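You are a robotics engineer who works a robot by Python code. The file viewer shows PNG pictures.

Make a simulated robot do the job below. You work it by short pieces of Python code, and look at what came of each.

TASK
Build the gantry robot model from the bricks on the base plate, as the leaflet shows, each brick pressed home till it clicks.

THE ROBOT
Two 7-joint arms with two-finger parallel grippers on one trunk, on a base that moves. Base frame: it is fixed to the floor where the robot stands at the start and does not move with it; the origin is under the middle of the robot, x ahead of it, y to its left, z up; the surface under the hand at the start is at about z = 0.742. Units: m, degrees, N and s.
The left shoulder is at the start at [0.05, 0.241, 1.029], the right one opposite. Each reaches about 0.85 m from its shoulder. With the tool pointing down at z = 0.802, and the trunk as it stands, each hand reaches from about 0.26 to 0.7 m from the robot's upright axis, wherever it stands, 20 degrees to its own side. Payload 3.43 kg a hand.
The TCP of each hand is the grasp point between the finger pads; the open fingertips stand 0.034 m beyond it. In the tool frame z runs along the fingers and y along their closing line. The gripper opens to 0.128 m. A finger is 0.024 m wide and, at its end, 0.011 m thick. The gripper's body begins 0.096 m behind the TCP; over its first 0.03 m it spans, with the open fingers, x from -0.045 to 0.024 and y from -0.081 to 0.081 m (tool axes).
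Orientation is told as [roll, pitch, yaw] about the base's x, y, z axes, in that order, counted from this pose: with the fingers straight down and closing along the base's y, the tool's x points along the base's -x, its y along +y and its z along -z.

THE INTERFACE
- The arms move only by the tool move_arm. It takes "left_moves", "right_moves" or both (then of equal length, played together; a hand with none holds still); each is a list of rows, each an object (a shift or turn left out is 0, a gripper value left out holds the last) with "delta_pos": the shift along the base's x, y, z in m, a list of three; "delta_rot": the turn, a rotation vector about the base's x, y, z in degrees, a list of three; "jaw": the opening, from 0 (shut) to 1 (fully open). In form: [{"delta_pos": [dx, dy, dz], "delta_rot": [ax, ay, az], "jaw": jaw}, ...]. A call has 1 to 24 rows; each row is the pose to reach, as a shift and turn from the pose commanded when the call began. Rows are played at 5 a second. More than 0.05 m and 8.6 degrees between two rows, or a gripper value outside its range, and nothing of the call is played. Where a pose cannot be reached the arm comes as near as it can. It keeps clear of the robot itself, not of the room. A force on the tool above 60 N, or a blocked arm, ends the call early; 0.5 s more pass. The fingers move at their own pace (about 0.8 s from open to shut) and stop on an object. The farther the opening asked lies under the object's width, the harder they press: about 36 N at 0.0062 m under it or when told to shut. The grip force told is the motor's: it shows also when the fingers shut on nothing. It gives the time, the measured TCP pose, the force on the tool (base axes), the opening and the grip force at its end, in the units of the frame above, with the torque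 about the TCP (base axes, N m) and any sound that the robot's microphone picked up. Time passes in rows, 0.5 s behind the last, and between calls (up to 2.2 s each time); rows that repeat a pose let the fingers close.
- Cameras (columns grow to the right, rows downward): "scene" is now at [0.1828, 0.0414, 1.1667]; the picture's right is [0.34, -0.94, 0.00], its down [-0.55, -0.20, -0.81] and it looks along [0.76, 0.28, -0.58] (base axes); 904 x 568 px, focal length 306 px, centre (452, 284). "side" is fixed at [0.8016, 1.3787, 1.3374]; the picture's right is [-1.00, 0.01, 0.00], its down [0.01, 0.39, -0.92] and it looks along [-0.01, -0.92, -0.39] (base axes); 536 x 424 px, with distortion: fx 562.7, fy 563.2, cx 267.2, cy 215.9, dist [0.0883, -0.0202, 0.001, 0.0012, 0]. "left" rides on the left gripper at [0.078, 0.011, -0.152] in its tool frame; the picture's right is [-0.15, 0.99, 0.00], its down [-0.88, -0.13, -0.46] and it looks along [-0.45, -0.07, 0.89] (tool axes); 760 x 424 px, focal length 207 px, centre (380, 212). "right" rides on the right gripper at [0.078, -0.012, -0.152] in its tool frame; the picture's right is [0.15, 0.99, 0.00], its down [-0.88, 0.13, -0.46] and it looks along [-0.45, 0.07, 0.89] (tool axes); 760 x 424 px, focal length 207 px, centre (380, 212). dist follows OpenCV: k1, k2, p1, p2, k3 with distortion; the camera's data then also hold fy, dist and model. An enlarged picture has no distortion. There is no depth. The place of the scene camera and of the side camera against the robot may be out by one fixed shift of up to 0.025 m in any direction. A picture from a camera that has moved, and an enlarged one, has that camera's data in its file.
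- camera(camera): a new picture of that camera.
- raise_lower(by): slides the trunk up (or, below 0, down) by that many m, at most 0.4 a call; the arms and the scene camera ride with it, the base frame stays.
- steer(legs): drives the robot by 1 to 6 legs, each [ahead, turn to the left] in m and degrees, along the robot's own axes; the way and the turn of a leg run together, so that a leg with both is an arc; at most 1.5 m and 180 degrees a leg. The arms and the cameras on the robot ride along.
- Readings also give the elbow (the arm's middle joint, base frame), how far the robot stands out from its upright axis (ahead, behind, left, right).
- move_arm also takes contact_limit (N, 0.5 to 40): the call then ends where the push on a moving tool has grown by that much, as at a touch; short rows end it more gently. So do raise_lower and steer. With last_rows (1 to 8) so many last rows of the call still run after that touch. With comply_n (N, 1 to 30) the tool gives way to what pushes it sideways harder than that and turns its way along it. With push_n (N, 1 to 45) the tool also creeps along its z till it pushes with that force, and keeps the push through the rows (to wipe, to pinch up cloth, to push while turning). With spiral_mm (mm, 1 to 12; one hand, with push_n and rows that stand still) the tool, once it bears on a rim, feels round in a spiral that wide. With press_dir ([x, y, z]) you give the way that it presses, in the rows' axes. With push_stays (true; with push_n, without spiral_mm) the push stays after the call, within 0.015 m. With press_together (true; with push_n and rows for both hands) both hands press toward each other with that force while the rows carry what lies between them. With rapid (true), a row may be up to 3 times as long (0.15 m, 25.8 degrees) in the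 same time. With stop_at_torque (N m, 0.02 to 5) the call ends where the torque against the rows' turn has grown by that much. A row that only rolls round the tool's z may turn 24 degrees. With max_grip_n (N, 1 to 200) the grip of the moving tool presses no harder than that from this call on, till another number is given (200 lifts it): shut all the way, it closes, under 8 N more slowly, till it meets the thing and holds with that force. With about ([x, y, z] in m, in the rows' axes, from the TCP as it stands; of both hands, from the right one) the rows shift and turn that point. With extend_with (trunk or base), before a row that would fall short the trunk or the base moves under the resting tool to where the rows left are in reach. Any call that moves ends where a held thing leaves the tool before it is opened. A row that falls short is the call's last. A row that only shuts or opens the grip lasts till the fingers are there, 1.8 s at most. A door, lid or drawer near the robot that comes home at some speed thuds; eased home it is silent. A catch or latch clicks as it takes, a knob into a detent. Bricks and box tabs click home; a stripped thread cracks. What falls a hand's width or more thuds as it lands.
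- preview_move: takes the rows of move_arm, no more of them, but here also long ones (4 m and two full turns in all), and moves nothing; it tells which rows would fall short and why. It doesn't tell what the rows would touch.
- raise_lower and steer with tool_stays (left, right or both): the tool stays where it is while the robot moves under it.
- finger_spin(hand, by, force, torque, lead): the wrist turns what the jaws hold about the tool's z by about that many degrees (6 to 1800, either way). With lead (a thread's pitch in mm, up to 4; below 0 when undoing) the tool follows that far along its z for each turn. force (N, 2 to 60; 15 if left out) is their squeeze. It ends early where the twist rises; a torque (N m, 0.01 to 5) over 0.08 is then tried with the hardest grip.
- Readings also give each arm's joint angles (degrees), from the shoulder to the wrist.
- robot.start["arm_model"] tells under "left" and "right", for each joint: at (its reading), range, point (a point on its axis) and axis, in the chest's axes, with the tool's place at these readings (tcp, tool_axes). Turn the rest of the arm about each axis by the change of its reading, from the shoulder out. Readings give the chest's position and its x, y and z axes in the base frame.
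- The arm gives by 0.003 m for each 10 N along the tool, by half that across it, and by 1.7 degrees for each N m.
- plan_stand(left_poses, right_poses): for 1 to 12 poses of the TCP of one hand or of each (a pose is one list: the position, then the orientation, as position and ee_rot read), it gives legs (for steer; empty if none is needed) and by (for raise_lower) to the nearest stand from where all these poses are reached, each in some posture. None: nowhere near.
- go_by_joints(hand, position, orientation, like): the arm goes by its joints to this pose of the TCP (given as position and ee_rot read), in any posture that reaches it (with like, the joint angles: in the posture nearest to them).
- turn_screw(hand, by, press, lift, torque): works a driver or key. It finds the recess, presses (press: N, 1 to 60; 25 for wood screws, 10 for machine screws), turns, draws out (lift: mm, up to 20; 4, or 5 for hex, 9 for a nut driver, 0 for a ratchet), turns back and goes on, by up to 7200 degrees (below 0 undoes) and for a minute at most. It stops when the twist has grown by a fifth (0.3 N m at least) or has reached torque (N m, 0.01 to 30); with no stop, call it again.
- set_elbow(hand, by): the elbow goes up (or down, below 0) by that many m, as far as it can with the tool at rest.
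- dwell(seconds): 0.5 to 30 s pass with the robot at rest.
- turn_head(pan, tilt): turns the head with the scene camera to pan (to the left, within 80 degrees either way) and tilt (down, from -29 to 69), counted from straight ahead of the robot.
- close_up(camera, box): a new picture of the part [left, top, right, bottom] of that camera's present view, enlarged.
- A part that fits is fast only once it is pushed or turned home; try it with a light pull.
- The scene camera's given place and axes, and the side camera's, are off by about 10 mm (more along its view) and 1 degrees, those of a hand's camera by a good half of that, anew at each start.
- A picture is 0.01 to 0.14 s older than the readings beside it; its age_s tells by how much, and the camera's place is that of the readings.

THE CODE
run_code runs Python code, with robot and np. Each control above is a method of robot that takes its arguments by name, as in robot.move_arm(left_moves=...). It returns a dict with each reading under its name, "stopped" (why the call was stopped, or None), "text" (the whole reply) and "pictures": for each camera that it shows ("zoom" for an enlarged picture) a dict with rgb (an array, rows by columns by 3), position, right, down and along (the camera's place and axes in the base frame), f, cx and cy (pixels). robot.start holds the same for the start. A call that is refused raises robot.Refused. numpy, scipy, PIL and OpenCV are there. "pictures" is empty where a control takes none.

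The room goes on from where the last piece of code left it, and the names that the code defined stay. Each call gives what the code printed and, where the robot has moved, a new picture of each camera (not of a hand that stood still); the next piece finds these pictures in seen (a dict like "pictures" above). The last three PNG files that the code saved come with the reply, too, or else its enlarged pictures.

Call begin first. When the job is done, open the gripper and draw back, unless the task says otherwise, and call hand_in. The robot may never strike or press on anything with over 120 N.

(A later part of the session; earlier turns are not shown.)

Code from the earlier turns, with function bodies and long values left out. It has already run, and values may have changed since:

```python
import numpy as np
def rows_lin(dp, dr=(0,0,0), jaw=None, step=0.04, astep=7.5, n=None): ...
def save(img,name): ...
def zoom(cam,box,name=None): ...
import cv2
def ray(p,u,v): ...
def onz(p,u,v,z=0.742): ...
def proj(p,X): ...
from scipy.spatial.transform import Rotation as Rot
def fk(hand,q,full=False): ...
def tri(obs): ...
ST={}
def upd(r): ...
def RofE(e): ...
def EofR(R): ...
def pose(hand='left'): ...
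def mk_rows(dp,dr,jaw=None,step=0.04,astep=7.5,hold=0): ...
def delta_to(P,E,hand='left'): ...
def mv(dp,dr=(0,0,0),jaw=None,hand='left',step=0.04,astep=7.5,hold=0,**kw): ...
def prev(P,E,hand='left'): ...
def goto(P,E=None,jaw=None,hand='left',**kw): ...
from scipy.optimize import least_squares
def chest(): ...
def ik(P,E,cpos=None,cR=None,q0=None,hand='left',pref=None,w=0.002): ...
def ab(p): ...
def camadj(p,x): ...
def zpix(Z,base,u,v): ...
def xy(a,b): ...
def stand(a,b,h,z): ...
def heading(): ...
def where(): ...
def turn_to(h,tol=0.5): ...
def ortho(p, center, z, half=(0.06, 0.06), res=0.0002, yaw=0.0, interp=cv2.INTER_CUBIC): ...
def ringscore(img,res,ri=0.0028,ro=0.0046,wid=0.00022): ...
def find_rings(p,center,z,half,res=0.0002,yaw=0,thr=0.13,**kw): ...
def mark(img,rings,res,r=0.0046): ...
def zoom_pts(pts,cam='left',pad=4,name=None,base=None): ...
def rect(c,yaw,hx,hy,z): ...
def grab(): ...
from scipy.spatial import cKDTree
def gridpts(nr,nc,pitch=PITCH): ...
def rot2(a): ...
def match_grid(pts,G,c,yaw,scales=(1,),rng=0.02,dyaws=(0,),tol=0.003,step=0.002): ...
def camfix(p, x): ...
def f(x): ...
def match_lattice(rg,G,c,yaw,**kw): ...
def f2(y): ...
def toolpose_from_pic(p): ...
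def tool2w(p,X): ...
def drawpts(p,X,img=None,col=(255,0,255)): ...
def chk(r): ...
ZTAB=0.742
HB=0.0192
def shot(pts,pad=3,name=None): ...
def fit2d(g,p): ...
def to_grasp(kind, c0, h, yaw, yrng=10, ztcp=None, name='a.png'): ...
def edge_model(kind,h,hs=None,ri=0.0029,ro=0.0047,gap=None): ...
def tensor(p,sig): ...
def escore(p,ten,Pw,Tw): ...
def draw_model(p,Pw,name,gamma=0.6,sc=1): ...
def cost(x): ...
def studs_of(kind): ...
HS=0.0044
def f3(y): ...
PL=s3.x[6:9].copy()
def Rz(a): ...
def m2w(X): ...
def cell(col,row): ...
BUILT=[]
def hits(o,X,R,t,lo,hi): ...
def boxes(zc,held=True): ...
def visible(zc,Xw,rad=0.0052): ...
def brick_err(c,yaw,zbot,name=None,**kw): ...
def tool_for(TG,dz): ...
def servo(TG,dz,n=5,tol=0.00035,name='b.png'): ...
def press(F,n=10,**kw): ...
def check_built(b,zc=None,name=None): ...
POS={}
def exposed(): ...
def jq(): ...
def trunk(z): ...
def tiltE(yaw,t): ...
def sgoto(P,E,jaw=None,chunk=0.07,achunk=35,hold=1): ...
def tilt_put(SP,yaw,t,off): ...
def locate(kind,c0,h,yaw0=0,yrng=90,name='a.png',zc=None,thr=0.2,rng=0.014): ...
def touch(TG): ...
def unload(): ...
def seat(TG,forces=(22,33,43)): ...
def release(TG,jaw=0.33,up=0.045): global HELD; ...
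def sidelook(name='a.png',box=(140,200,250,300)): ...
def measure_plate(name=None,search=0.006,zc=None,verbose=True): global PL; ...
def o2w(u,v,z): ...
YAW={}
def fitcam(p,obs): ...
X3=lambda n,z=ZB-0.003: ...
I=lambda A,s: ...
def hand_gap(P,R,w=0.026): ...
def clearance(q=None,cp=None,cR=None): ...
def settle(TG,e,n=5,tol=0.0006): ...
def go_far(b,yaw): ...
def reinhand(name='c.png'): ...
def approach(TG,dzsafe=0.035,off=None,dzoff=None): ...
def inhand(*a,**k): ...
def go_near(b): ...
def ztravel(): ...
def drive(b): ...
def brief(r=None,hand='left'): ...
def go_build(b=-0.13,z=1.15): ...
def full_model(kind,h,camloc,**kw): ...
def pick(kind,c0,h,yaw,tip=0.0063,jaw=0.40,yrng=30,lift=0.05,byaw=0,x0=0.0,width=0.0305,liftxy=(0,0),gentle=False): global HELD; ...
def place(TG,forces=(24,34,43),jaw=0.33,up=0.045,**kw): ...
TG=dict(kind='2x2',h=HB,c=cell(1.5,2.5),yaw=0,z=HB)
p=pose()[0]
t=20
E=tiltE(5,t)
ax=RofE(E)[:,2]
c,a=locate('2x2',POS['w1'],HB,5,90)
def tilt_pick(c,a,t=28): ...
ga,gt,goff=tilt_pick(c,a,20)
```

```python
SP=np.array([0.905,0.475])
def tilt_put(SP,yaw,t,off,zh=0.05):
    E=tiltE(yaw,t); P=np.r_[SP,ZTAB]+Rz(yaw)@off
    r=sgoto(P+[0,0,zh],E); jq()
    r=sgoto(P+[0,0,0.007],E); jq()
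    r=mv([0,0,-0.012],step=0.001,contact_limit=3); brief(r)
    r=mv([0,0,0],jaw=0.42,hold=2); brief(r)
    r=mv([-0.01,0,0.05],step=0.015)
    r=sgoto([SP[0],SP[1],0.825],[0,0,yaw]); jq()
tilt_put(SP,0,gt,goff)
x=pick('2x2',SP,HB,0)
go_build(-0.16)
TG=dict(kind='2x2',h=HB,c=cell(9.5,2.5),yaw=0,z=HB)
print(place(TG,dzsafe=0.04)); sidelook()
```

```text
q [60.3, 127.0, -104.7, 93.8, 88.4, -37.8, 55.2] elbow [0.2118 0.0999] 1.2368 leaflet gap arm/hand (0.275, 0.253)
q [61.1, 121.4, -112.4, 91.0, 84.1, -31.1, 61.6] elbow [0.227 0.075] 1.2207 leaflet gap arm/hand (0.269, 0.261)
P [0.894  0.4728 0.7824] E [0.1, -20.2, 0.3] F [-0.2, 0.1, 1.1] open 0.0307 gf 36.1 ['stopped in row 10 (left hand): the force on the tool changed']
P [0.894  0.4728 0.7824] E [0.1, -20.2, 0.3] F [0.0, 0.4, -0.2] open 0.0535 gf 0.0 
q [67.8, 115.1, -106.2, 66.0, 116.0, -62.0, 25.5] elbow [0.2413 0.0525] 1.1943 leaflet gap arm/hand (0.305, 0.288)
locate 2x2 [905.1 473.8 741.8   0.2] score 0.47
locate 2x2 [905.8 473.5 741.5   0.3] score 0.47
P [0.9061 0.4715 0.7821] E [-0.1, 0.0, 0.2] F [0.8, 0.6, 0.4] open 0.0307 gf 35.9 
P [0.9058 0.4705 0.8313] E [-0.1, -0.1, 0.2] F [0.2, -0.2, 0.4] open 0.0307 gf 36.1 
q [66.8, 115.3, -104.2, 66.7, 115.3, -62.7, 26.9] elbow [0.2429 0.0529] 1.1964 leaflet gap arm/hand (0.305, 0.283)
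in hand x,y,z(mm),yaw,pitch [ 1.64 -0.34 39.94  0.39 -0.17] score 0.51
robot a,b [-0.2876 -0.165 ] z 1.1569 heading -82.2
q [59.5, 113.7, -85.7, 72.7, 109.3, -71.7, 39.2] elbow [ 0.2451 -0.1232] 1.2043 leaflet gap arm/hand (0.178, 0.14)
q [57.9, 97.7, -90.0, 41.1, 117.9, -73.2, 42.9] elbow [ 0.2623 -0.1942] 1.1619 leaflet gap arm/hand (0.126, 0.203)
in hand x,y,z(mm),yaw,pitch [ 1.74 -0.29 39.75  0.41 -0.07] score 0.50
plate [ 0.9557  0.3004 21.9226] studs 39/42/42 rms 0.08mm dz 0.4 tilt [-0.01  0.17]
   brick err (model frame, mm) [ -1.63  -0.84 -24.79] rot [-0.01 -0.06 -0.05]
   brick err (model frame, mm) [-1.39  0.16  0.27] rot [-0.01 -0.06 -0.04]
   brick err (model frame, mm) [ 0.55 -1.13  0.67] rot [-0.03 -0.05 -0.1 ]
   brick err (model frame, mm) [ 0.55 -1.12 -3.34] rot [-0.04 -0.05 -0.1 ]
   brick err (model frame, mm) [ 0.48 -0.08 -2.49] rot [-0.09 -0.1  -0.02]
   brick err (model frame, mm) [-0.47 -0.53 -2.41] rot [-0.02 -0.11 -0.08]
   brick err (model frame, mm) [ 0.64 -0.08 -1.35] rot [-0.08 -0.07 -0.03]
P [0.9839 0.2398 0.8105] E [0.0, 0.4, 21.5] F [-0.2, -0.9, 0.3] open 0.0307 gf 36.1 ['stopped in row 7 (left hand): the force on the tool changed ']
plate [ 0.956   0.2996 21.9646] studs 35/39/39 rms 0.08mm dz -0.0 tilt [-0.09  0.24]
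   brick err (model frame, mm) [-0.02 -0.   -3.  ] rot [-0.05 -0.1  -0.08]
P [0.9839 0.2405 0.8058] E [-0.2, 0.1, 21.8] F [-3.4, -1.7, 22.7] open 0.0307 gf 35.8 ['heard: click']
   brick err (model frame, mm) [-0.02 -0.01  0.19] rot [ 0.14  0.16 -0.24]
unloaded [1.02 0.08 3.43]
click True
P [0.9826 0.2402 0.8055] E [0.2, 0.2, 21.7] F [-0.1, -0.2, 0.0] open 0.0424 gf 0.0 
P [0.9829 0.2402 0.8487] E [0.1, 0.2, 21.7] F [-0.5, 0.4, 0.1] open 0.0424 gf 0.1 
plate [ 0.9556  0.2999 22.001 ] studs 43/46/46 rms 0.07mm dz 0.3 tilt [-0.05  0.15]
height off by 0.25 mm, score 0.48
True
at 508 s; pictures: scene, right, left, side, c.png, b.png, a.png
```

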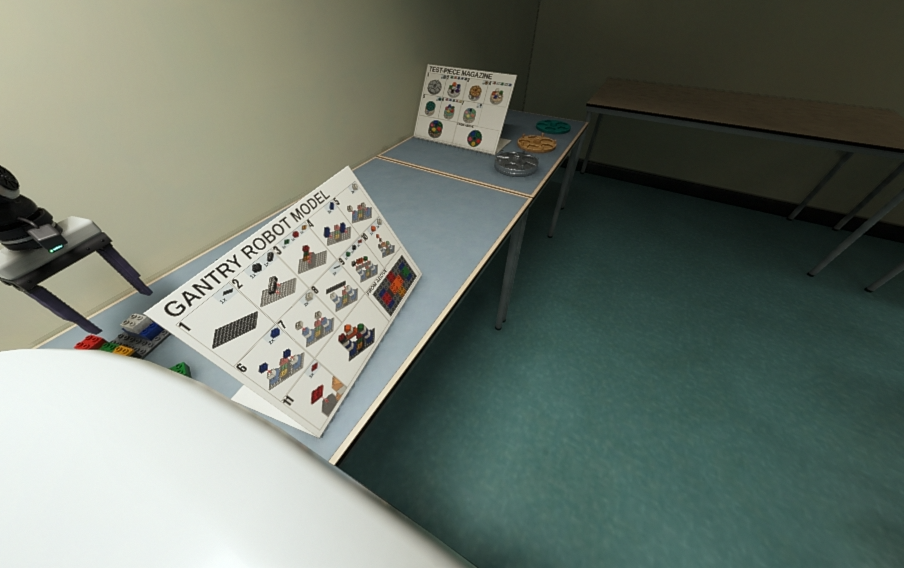

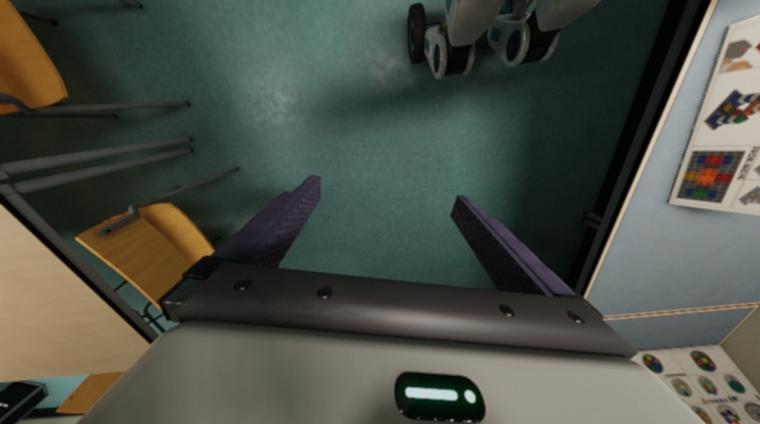

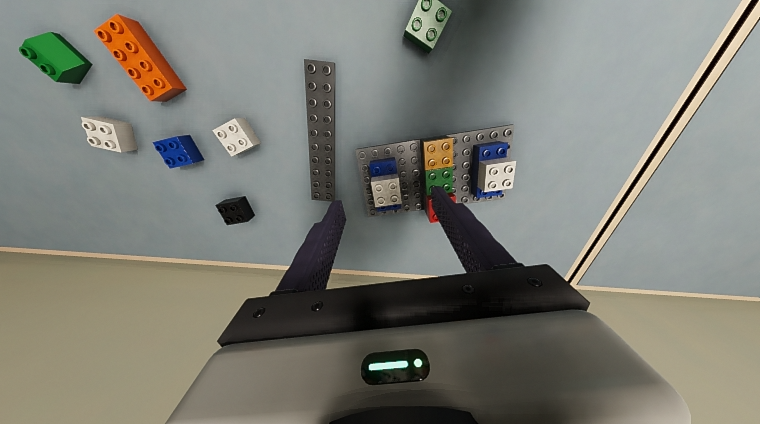

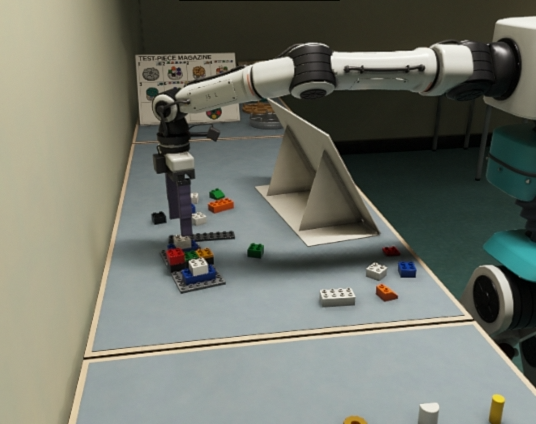

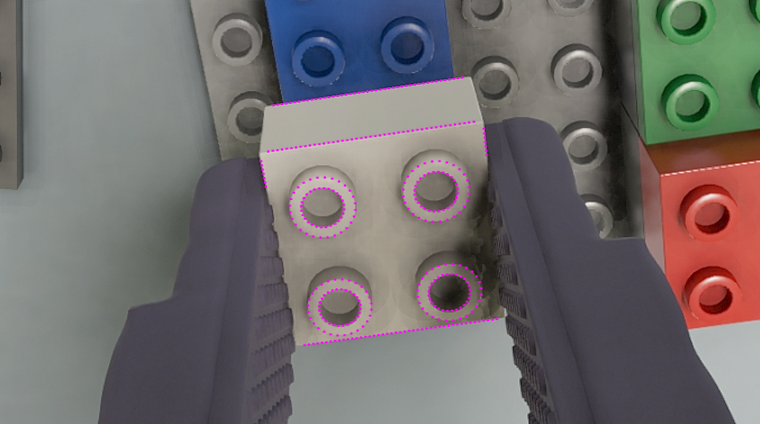

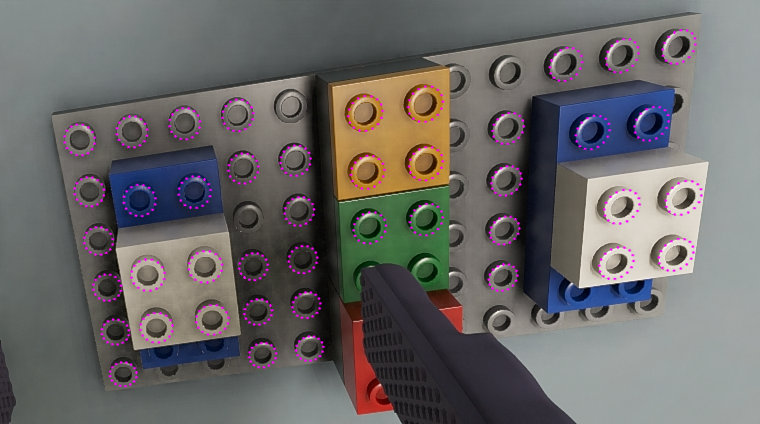

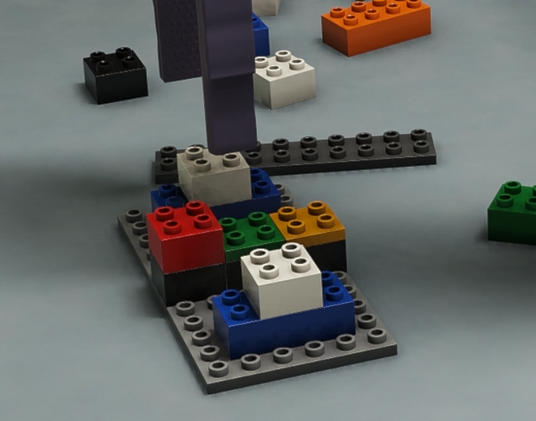

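```python
p=pose()[0]; sgoto([0.945,0.27,0.885],[0,0,22],jaw=0.4)
upd(robot.set_elbow(hand='left',by=0.06))
go_far(-0.48,23)
r=sgoto([0.99,-0.03,0.93],[0,0,22],jaw=1.0); jq()
zc=shot([[0.87,-0.17,0.75],[0.87,0.09,0.75],[1.08,-0.17,0.75],[1.08,0.09,0.75]]); ZF=zc
save(ortho(zc,[0.975,-0.035],0.763,(0.125,0.15),0.0003),'a.png')
```

```text
robot a,b [-0.2871 -0.4872] z 1.2253 heading -82.2
q [13.7, 115.3, -76.7, 63.1, 149.3, -58.3, 37.5] elbow [ 0.2443 -0.5117] 1.3391 leaflet gap arm/hand (0.226, 0.149)
q [21.9, 112.2, -83.7, 61.4, 146.4, -56.9, 37.0] elbow [ 0.2482 -0.5006] 1.3154 leaflet gap arm/hand (0.208, 0.141)
at 515 s; pictures: scene, right, left, side, a.png
```

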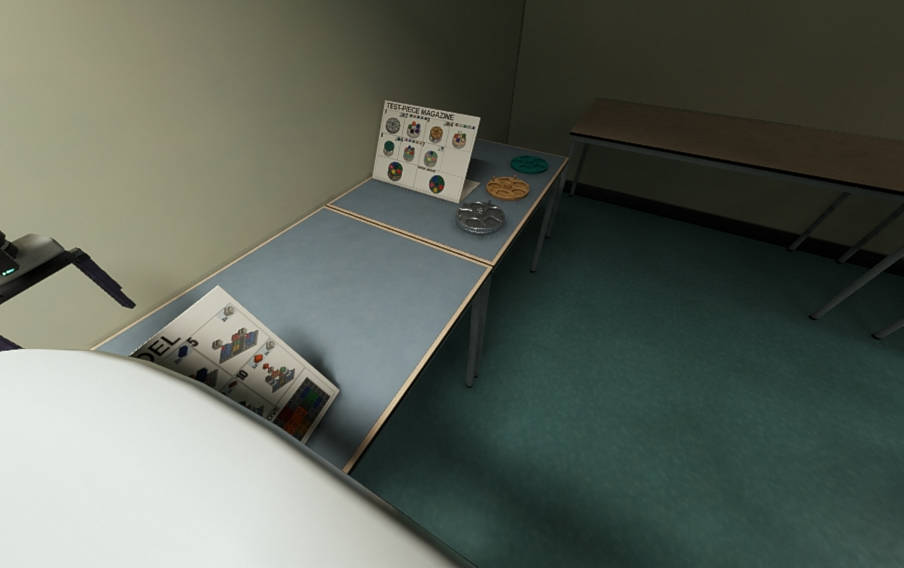

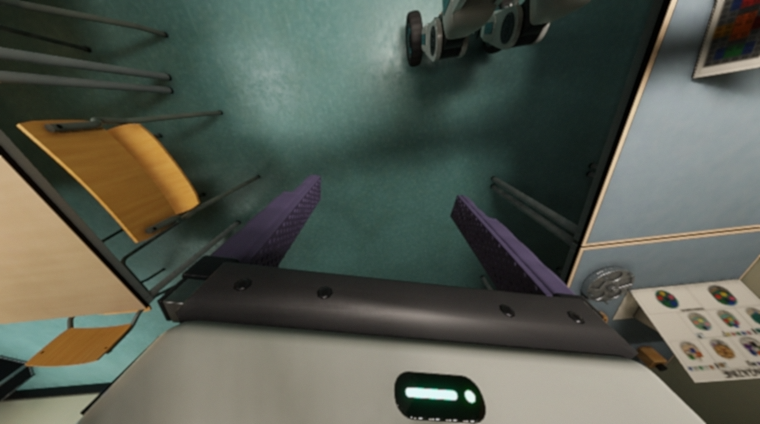

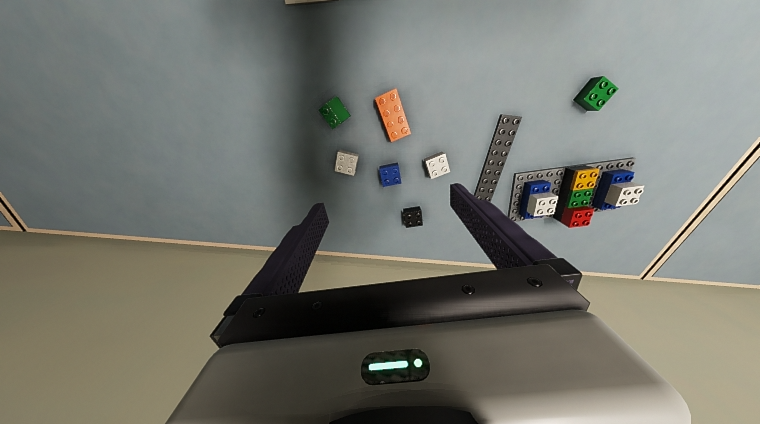

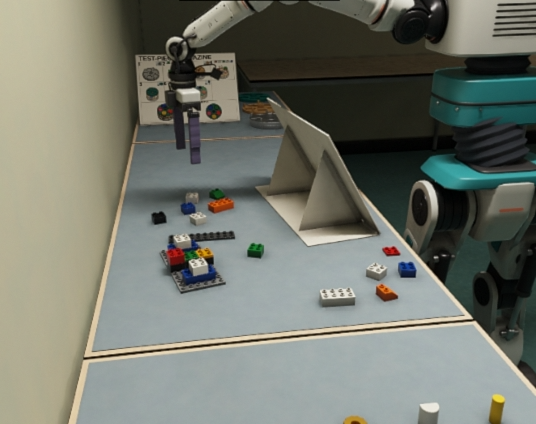

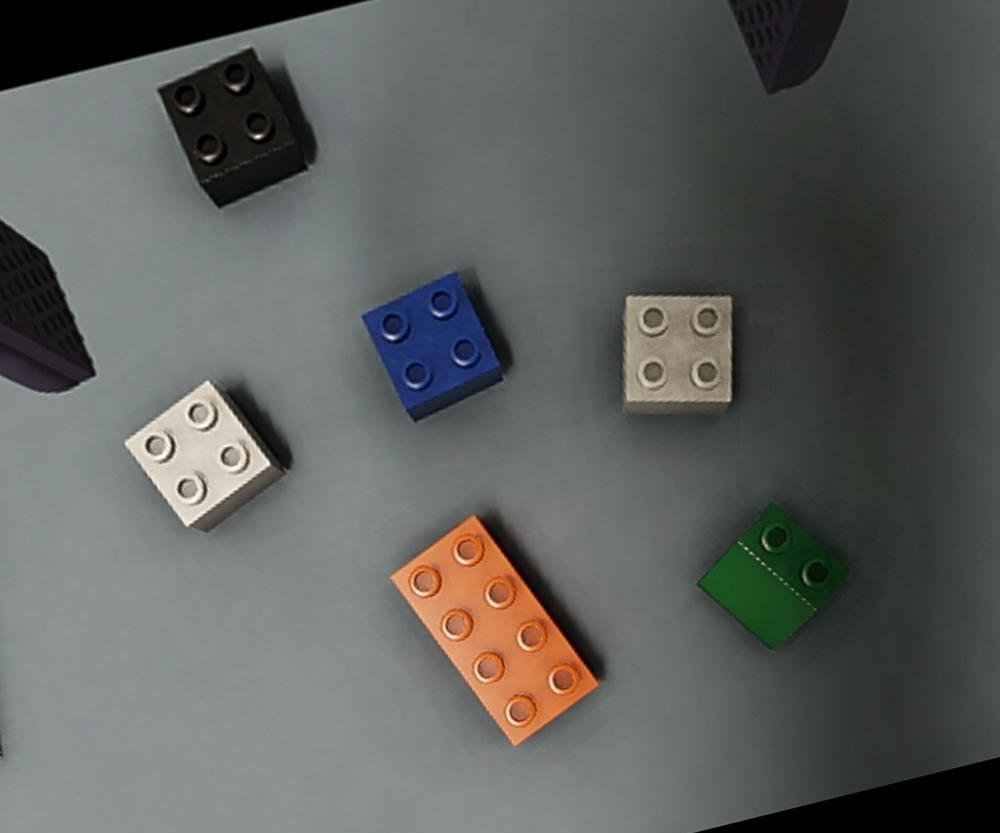

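```python
for n,(u,v,y) in dict(b22b=(429,339,24),w5=(196,452,36),w4=(679,347,0),k1=(223,111,22),o24=(494,630,36),gs=(773,577,-137)).items():
    POS[n]=np.array([1.1-v*0.0003,0.115-u*0.0003]); YAW[n]=y
r=sgoto([POS['b22b'][0],POS['b22b'][1],0.82],[0,0,24],jaw=0.38); jq()
x=pick('2x2',POS['b22b'],HB,24,jaw=0.37)
```

```text
q [28.5, 95.3, -100.7, 46.3, 156.7, -51.2, 30.0] elbow [ 0.2618 -0.526 ] 1.2305 leaflet gap arm/hand (0.136, 0.138)
locate 2x2 [998.9 -14.  741.1  25.2] score 0.46
locate 2x2 [997.7 -13.9 741.5  25.2] score 0.46
P [ 0.998  -0.0166  0.7804] E [-0.1, 0.0, 25.2] F [0.4, -1.0, -0.6] open 0.0306 gf 36.5 
P [ 0.9982 -0.0151  0.8306] E [-0.1, 0.0, 25.2] F [0.9, 0.2, 0.6] open 0.0306 gf 36.3 
q [21.2, 97.2, -93.9, 48.7, 157.5, -50.6, 31.6] elbow [ 0.2619 -0.5262] 1.2422 leaflet gap arm/hand (0.144, 0.136)
in hand x,y,z(mm),yaw,pitch [-0.8  -0.32 39.14  0.01 -0.22] score 0.47
at 523 s; pictures: scene, left, side, a.png, c.png
```

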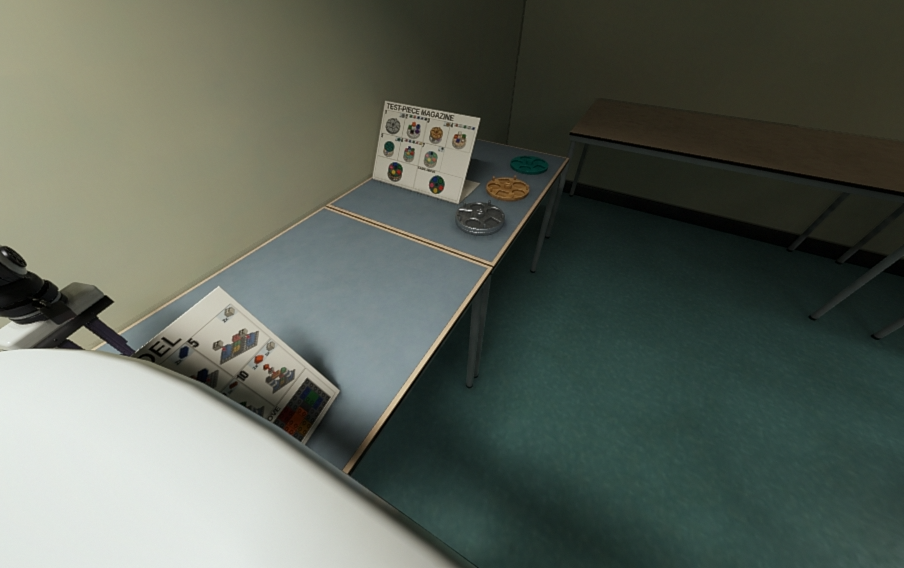

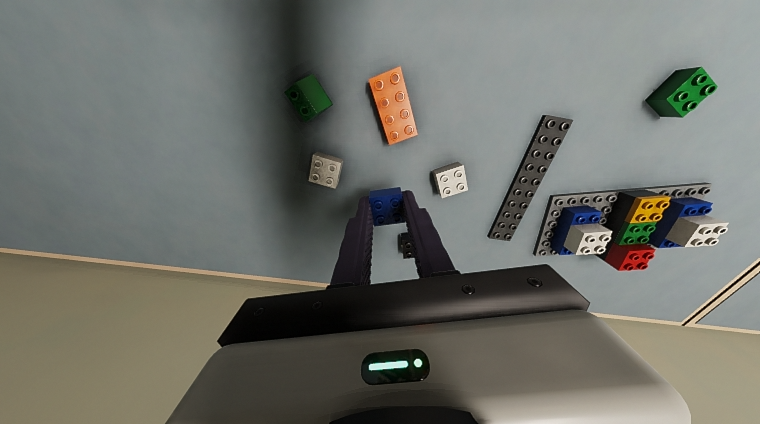

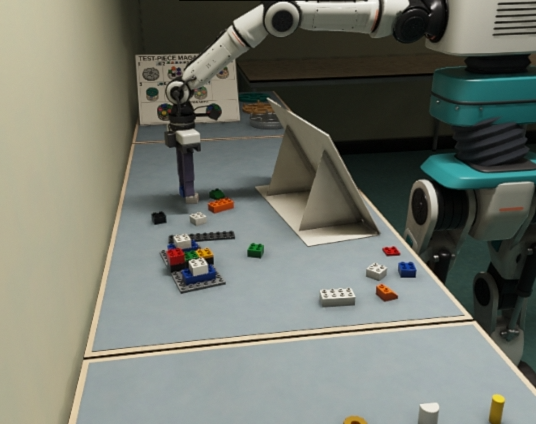

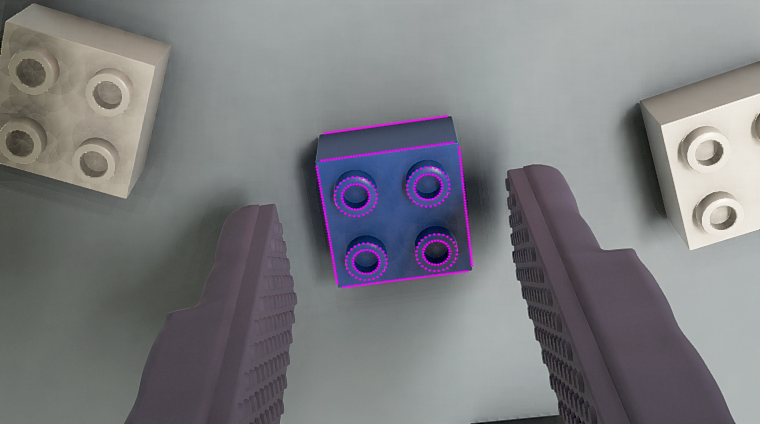

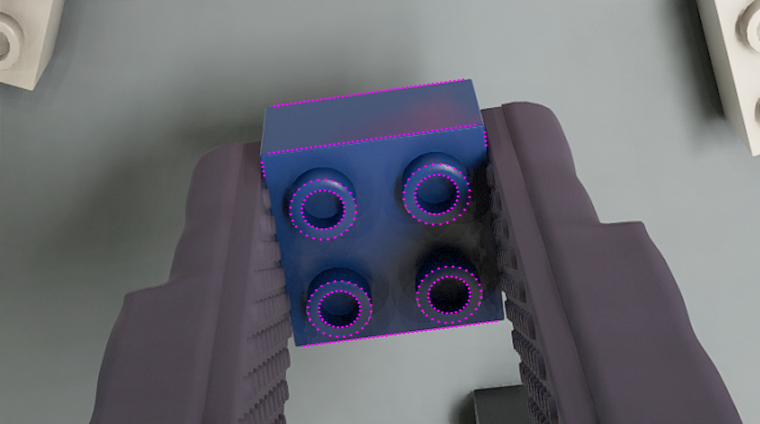

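```python
go_build(-0.16)
if ST['left_joint angles'][4]>130: upd(robot.set_elbow(hand='left',by=-0.03)); jq()
TG=dict(kind='2x2',h=HB,c=cell(9.5,2.5),yaw=0,z=2*HB)
print(place(TG,dzsafe=0.035)); sidelook()
```

```text
robot a,b [-0.2871 -0.1529] z 1.2263 heading -82.4
q [23.1, 116.8, -74.5, 72.6, 135.2, -57.8, 53.9] elbow [ 0.2408 -0.1584] 1.2651 leaflet gap arm/hand (0.191, 0.14)
q [41.6, 114.9, -79.7, 72.6, 121.0, -64.4, 59.8] elbow [ 0.2408 -0.1325] 1.2369 leaflet gap arm/hand (0.188, 0.14)
q [41.1, 99.5, -75.5, 44.8, 120.3, -72.4, 45.9] elbow [ 0.2621 -0.1867] 1.175 leaflet gap arm/hand (0.139, 0.197)
in hand x,y,z(mm),yaw,pitch [-0.86 -0.37 39.16  0.05 -0.36] score 0.44
plate [ 0.9569  0.3001 21.9045] studs 34/39/39 rms 0.07mm dz -0.5 tilt [-0.07  0.16]
   brick err (model frame, mm) [  1.78  -0.34 -18.3 ] rot [-0.1   0.57 -0.05]
   brick err (model frame, mm) [1.01 0.89 0.56] rot [ 0.07  0.13 -0.05]
   brick err (model frame, mm) [ 0.4  -0.49  0.68] rot [ 0.06  0.09 -0.06]
   brick err (model frame, mm) [ 0.37 -0.52 -3.28] rot [ 0.05  0.08 -0.06]
   brick err (model frame, mm) [-0.34 -0.52 -3.48] rot [0.06 0.03 0.02]
   brick err (model frame, mm) [-0.34 -0.71 -1.93] rot [ 0.04  0.07 -0.01]
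   brick err (model frame, mm) [-0.5  -0.82 -1.34] rot [ 0.07  0.1  -0.03]
P [0.9825 0.2386 0.8283] E [-0.1, 0.5, 21.9] F [-1.1, 1.1, 0.7] open 0.0306 gf 36.3 ['stopped in row 7 (left hand): the force on the tool changed ']
plate [ 0.9583  0.2999 21.983 ] studs 39/40/40 rms 0.08mm dz 0.4 tilt [-0.01  0.16]
   brick err (model frame, mm) [-0.23  0.19 -2.49] rot [-0.01  0.08 -0.09]
P [0.9821 0.2393 0.8252] E [-0.2, 0.2, 22.3] F [-3.0, -2.6, 24.7] open 0.0306 gf 35.9 ['heard: click']
   brick err (model frame, mm) [-0.27  0.17  0.86] rot [ 0.25  0.28 -0.25]
unloaded [0.27 0.73 2.91]
click True
P [0.9805 0.239  0.8221] E [0.1, 0.6, 21.9] F [-0.2, 0.0, 0.1] open 0.0429 gf 0.1 
P [0.9796 0.2387 0.8684] E [0.1, 0.6, 21.9] F [0.1, 0.9, -0.3] open 0.0429 gf 0.0 
plate [ 0.9575  0.2981 21.91  ] studs 39/43/43 rms 0.10mm dz 0.1 tilt [-0.1   0.32]
height off by 0.50 mm, score 0.37
True
at 549 s; pictures: scene, right, left, side, c.png, b.png, a.png
```

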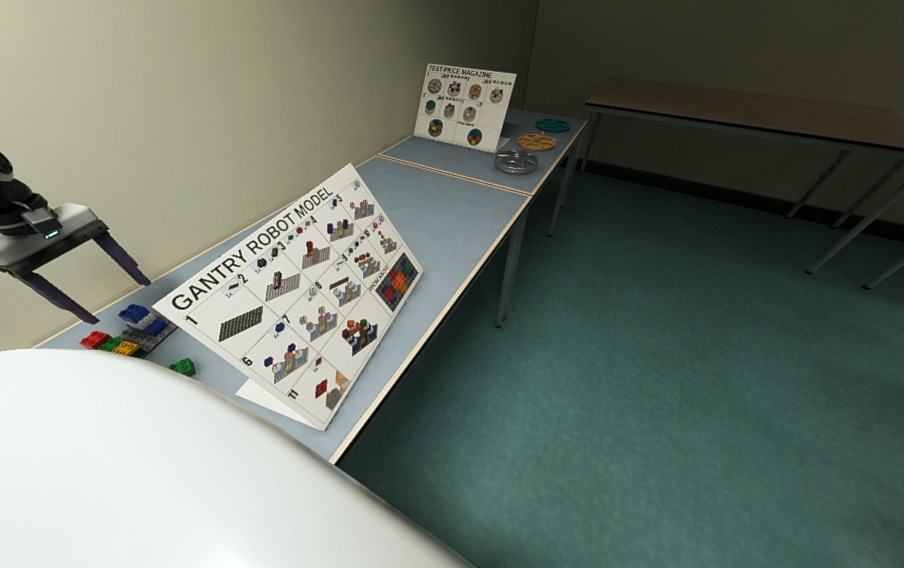

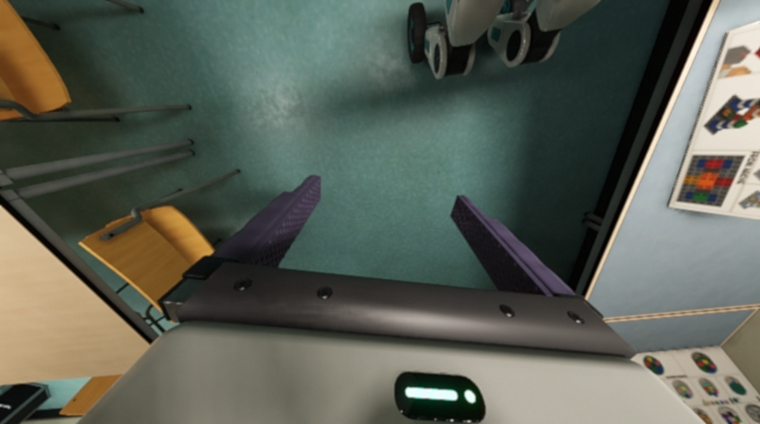

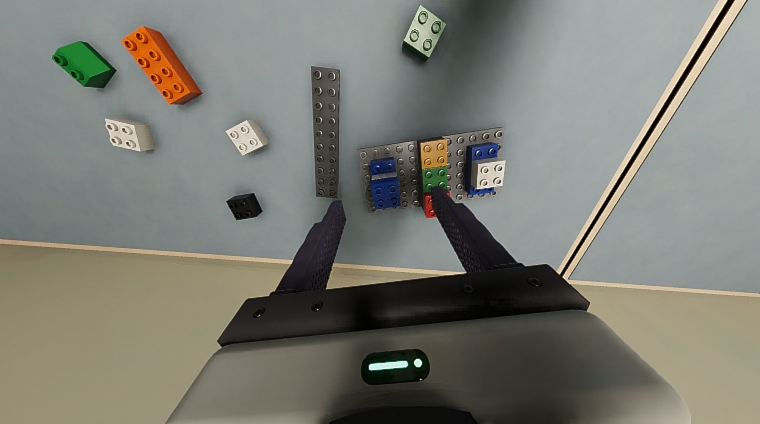

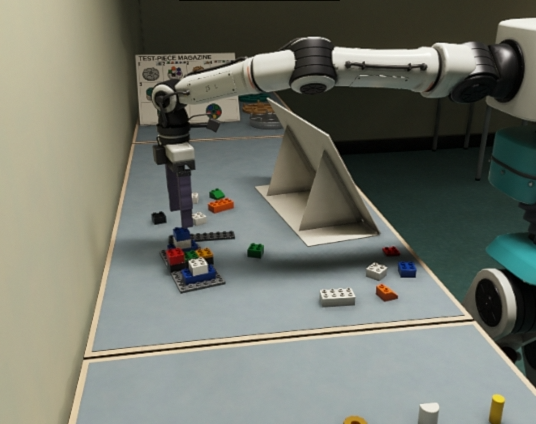

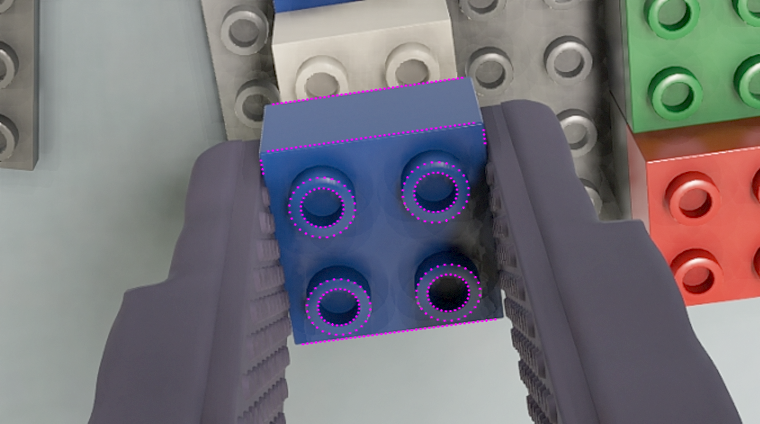

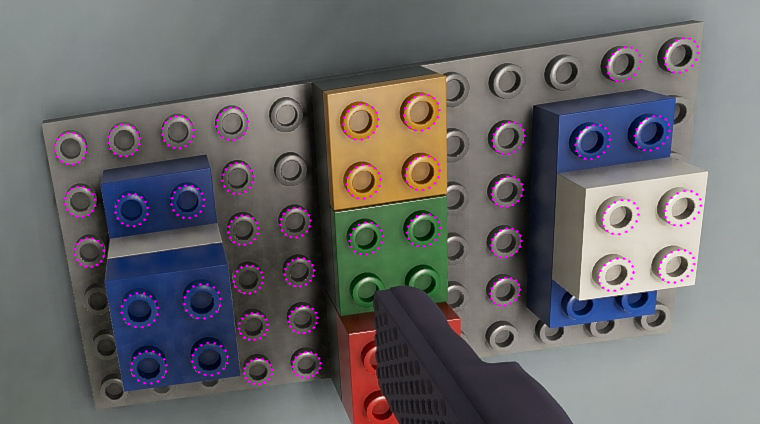

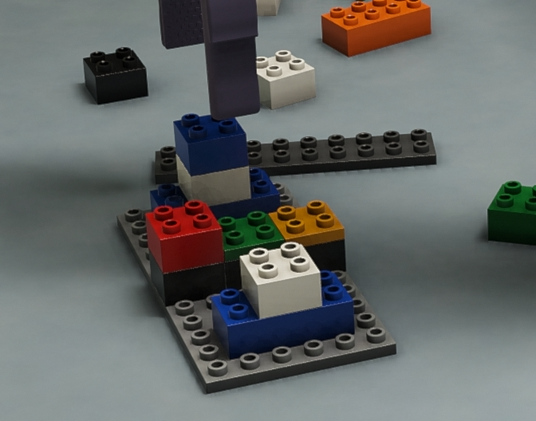

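```python
def fit_levels(zc):
    R0_,t0=zc['plate']; S=exposed(); v=visible(zc,S@R0_.T+t0); lev=np.unique(S[:,2].round(5)); UV=[];SK=[]
    for l in lev:
        m=v&(np.abs(S[:,2]-l)<1e-4)
        if not m.any(): continue
        Sl=S[m]; mid=(Sl.max(0)+Sl.min(0))/2; hf=(Sl.max(0)-Sl.min(0))[:2]/2+0.016
        rg,_=find_rings(zc,R0_@mid+t0,t0[2]+l,hf,0.00015,PL[2],thr=0.24,ri=0.003,ro=0.0046)
        d,ix=cKDTree(rg[:,:2]).query((Sl@R0_.T+t0)[:,:2]); ok=d<0.0008
        UV+=list(proj(zc,rg[ix[ok],:3])); SK+=list(Sl[ok])
    UV=np.array(UV);SK=np.array(SK); L=np.unique(SK[:,2].round(5)); li=np.searchsorted(L,SK[:,2].round(5))
    def f(x):
        X=SK.copy(); X[:,2]+=np.r_[0,x[6:]][li]
        return ((proj(zc,X@(Rot.from_rotvec(x[3:6]).as_matrix()@R0_).T+t0+x[:3])-UV)/0.3).ravel()
    s=least_squares(f,np.zeros(6+len(L)-1),loss='soft_l1',x_scale=1e-3)
    print('levels',(L-HS)*1000,'dz',s.x[6:]*1000,'tilt change',np.degrees(s.x[3:5]),'rms px',np.sqrt(np.mean(s.fun**2))*0.3)
fit_levels(measure_plate.last)
r=sgoto([0.955,0.30,0.885],[0,0,22],jaw=1.0); measure_plate('b.png'); fit_levels(measure_plate.last)
```

```text
levels [ 0.  19.2 25.6 38.4 57.6] dz [0.046  0.3746 0.2493 1.1066] tilt change [ 0.1661 -0.1228] rms px 0.3368536577285434
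plate [ 0.9578  0.299  21.9667] studs 48/53/53 rms 0.10mm dz 0.1 tilt [-0.03  0.29]
levels [ 0.  19.2 25.6 38.4 57.6] dz [-0.0584  0.1347  0.0959  0.8229] tilt change [-0.0178 -0.0661] rms px 0.293899101034922
at 550 s; pictures: scene, left, side, b.png
```

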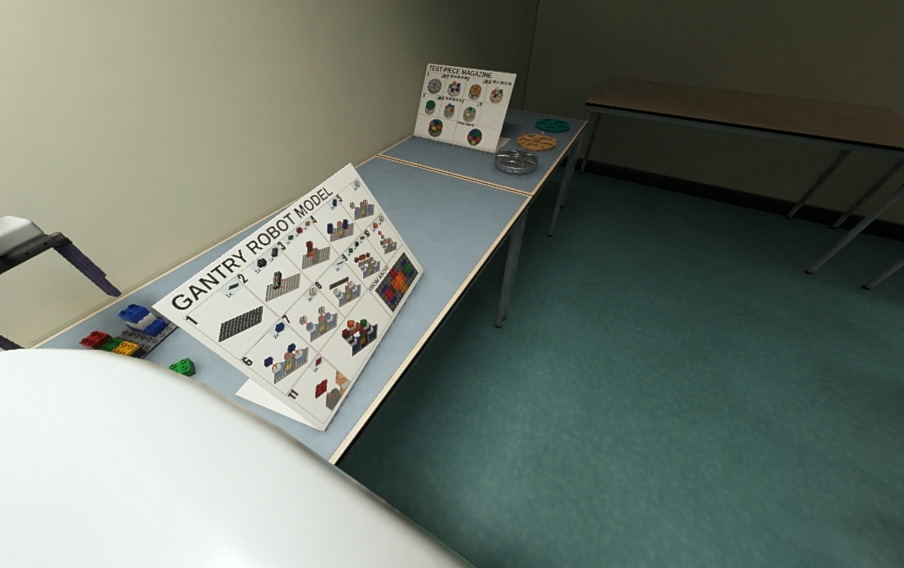

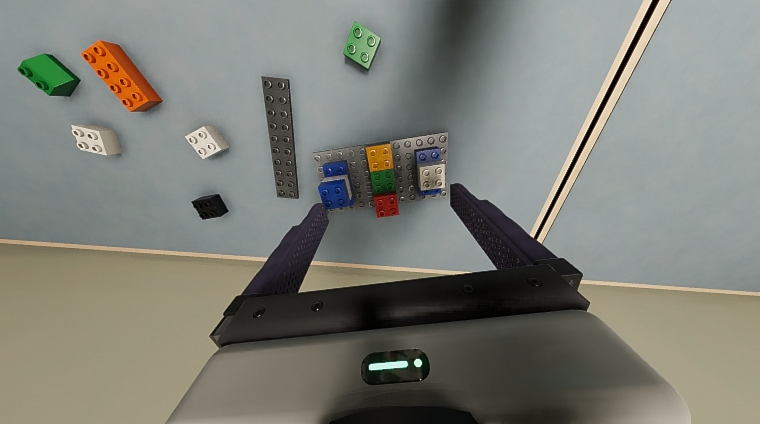

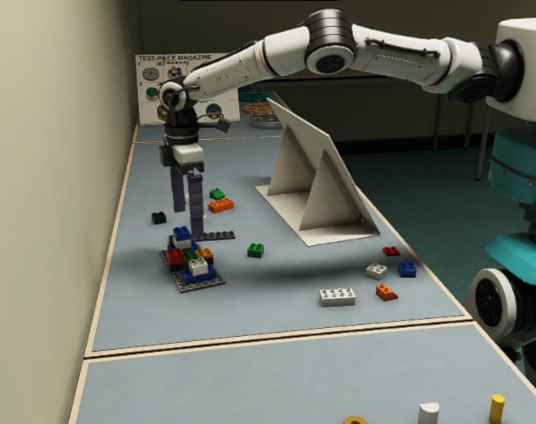

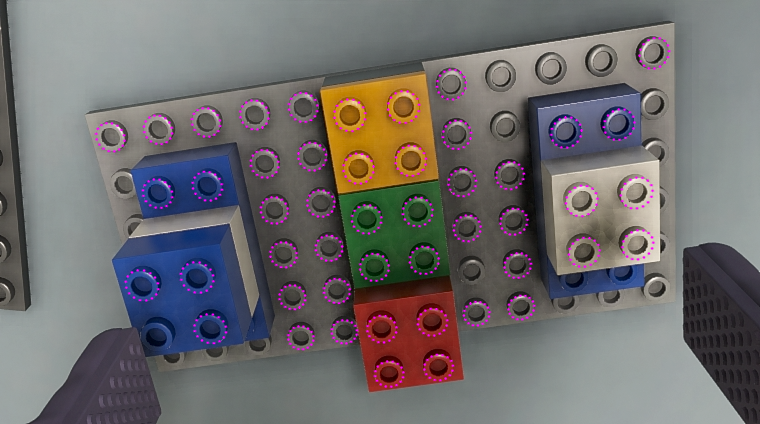

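```python
z=zoom('side',[160,220,205,256]); save(cv2.resize(z['rgb'],None,fx=1.5,fy=1.5,interpolation=cv2.INTER_CUBIC),'a.png')
r=sgoto([0.90,0.22,0.87],[0,0,22]); 
Pt,Rt=measure_plate(); R,t=measure_plate.last['plate']
b=BUILT[-1]; zc=shot((np.array([[x,y,z] for x in(-.03,.03) for y in(-.025,.025) for z in(0.015,0.065)])+np.r_[b['c'],0])@R.T+t,name='b.png')
zc['plate']=(R,t); check_built(b,zc,'c.png'); fit_levels(measure_plate.last)
```

```text
plate [ 0.9577  0.2986 21.8948] studs 39/39/39 rms 0.10mm dz 1.1 tilt [-0.12  0.25]
height off by 0.25 mm, score 0.41
levels [ 0.  19.2 25.6 38.4 57.6] dz [0.1458 0.2312 0.0041 0.6704] tilt change [ 0.1106 -0.1689] rms px 0.12379748696528058
at 552 s; pictures: scene, left, side, a.png, b.png, c.png
```

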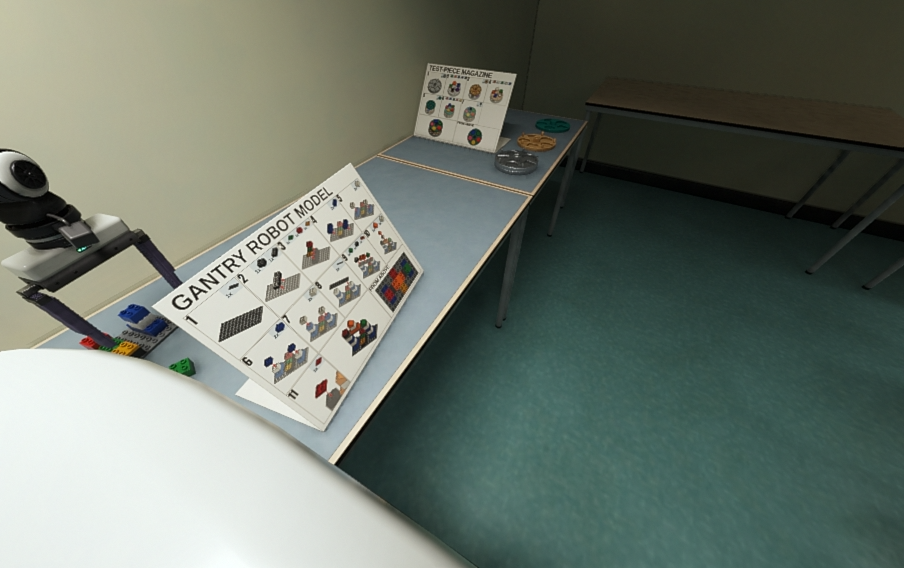

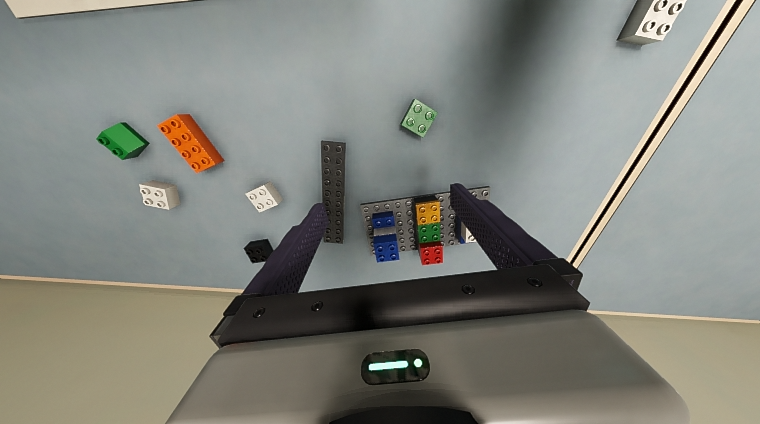

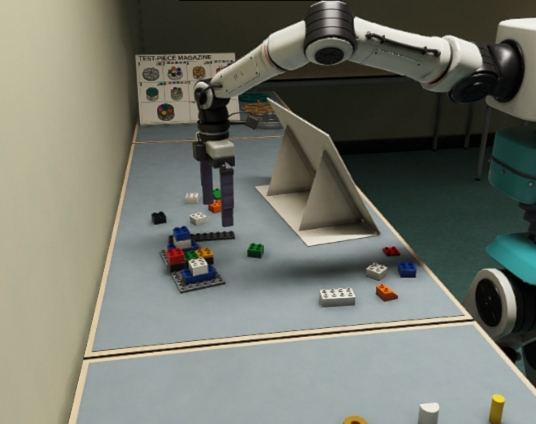

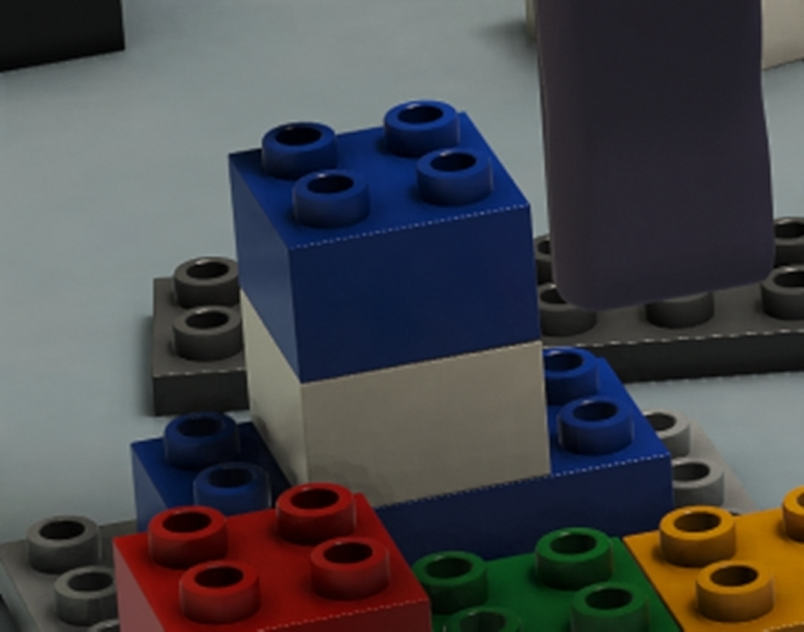

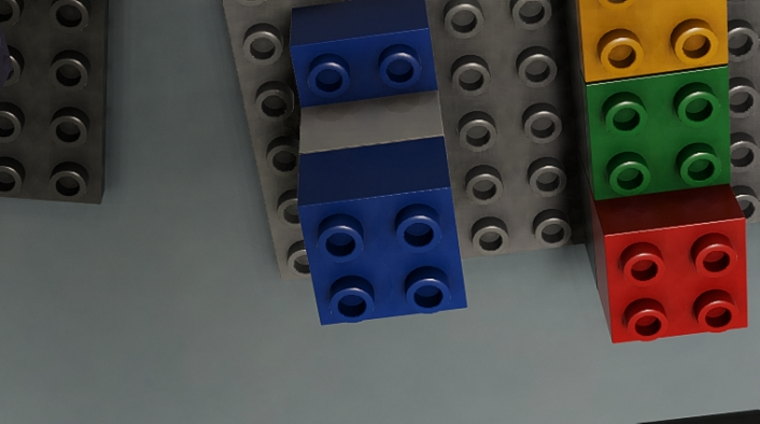

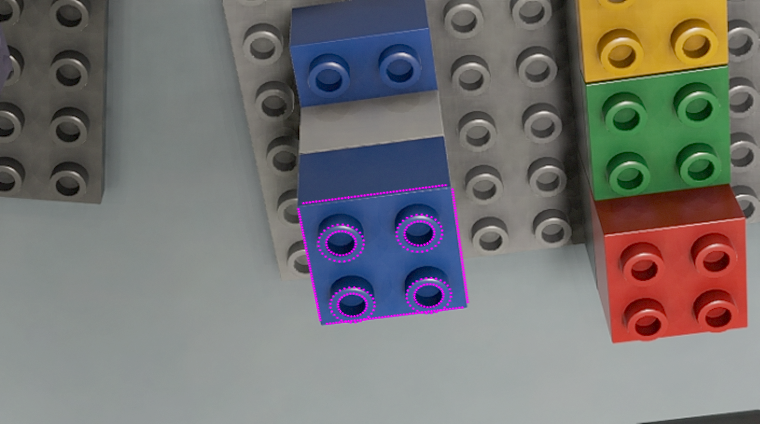

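```python
go_near(0.25)
r=sgoto([0.62,0.46,0.87],[0,0,-2]); jq()
r=sgoto([POS['b22a'][0],POS['b22a'][1],0.82],[0,0,-2]); jq()
x=pick('2x2',POS['b22a'],HB,-2)
go_build(-0.12)
TG=dict(kind='2x2',h=HB,c=cell(1.5,2.5),yaw=0,z=2*HB)
print(place(TG,dzsafe=0.035)); sidelook()
```

```text
robot a,b [-0.2855  0.248 ] z 1.1496 heading -82.19
q [41.4, 118.6, -77.7, 85.6, 117.0, -61.6, 44.8] elbow [0.2354 0.2798] 1.2531 leaflet gap arm/hand (0.422, 0.371)
q [29.6, 104.6, -47.8, 117.8, 93.4, -68.9, 98.3] elbow [0.2579 0.2186] 1.2115 leaflet gap arm/hand (0.23, 0.176)
q [38.4, 61.6, -43.7, 110.2, 68.7, -95.9, 118.4] elbow [0.2191 0.0854] 1.0343 leaflet gap arm/hand (0.165, 0.108)
locate 2x2 [494.7 338.  741.3  -1.8] score 0.45
locate 2x2 [494.8 337.8 741.1  -1.9] score 0.45
P [0.4974 0.3359 0.7808] E [-0.2, 0.1, -1.7] F [0.1, 0.4, 0.1] open 0.0302 gf 36.2 
P [0.4968 0.3376 0.8335] E [-0.2, 0.1, -1.7] F [-0.1, 0.0, -0.3] open 0.0302 gf 36.2 
q [40.1, 62.3, -43.8, 110.8, 70.3, -96.9, 118.7] elbow [0.2227 0.0849] 1.0405 leaflet gap arm/hand (0.167, 0.11)
in hand x,y,z(mm),yaw,pitch [ 0.9  -0.34 39.82  0.8  -0.01] score 0.43
robot a,b [-0.2859 -0.1117] z 1.1505 heading -82.36
q [42.1, 115.3, -79.8, 73.3, 120.3, -64.8, 33.3] elbow [ 0.2413 -0.0867] 1.237 leaflet gap arm/hand (0.212, 0.155)
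q [45.7, 114.2, -92.7, 63.0, 129.2, -62.4, 41.3] elbow [ 0.243  -0.0872] 1.2271 leaflet gap arm/hand (0.213, 0.201)
in hand x,y,z(mm),yaw,pitch [ 0.84 -0.3  40.12  0.74 -0.14] score 0.42
plate [ 0.9578  0.2991 21.9377] studs 39/39/39 rms 0.10mm dz -0.5 tilt [-0.05  0.31]
   brick err (model frame, mm) [  0.65  -0.87 -18.28] rot [-0.2   0.27  0.51]
   brick err (model frame, mm) [0.67 1.42 0.32] rot [-0.24  0.25  0.03]
   brick err (model frame, mm) [-0.35 -0.67  0.51] rot [-0.22  0.24  0.03]
   brick err (model frame, mm) [-0.36 -0.68 -3.61] rot [-0.26  0.17  0.02]
   brick err (model frame, mm) [-0.89  0.54 -2.76] rot [-0.29  0.12  0.01]
   brick err (model frame, mm) [-0.71 -0.1  -2.34] rot [-0.22  0.19  0.01]
   brick err (model frame, mm) [-0.1   0.28 -1.35] rot [-0.24  0.23  0.05]
P [0.9377 0.3584 0.8295] E [0.2, 0.2, 21.1] F [0.2, 0.0, 0.2] open 0.0302 gf 36.2 ['stopped in row 8 (left hand): the force on the tool changed ']
plate [ 0.9569  0.2997 21.787 ] studs 37/39/39 rms 0.09mm dz 0.4 tilt [0.01 0.15]
   brick err (model frame, mm) [-0.3   0.03 -2.45] rot [-0.24  0.2  -0.1 ]
P [0.9362 0.3589 0.8243] E [0.0, -0.2, 21.5] F [-2.3, -2.7, 25.0] open 0.0302 gf 35.3 ['heard: click']
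   brick err (model frame, mm) [-0.23  0.    0.92] rot [ 0.15  0.52 -0.3 ]
unloaded [ 0.61 -1.31  3.82]
click True
P [0.935  0.3592 0.8255] E [-0.2, 0.5, 21.3] F [-1.0, -0.2, 0.1] open 0.0423 gf 0.0 
P [0.9382 0.3596 0.8721] E [-0.2, 0.5, 21.3] F [-0.4, -0.7, -0.5] open 0.0423 gf 0.0 
plate [ 0.9586  0.3008 21.8008] studs 43/44/44 rms 0.08mm dz 0.0 tilt [-0.11  0.17]
height off by 0.25 mm, score 0.38
True
at 597 s; pictures: scene, right, left, side, c.png, b.png, a.png
```

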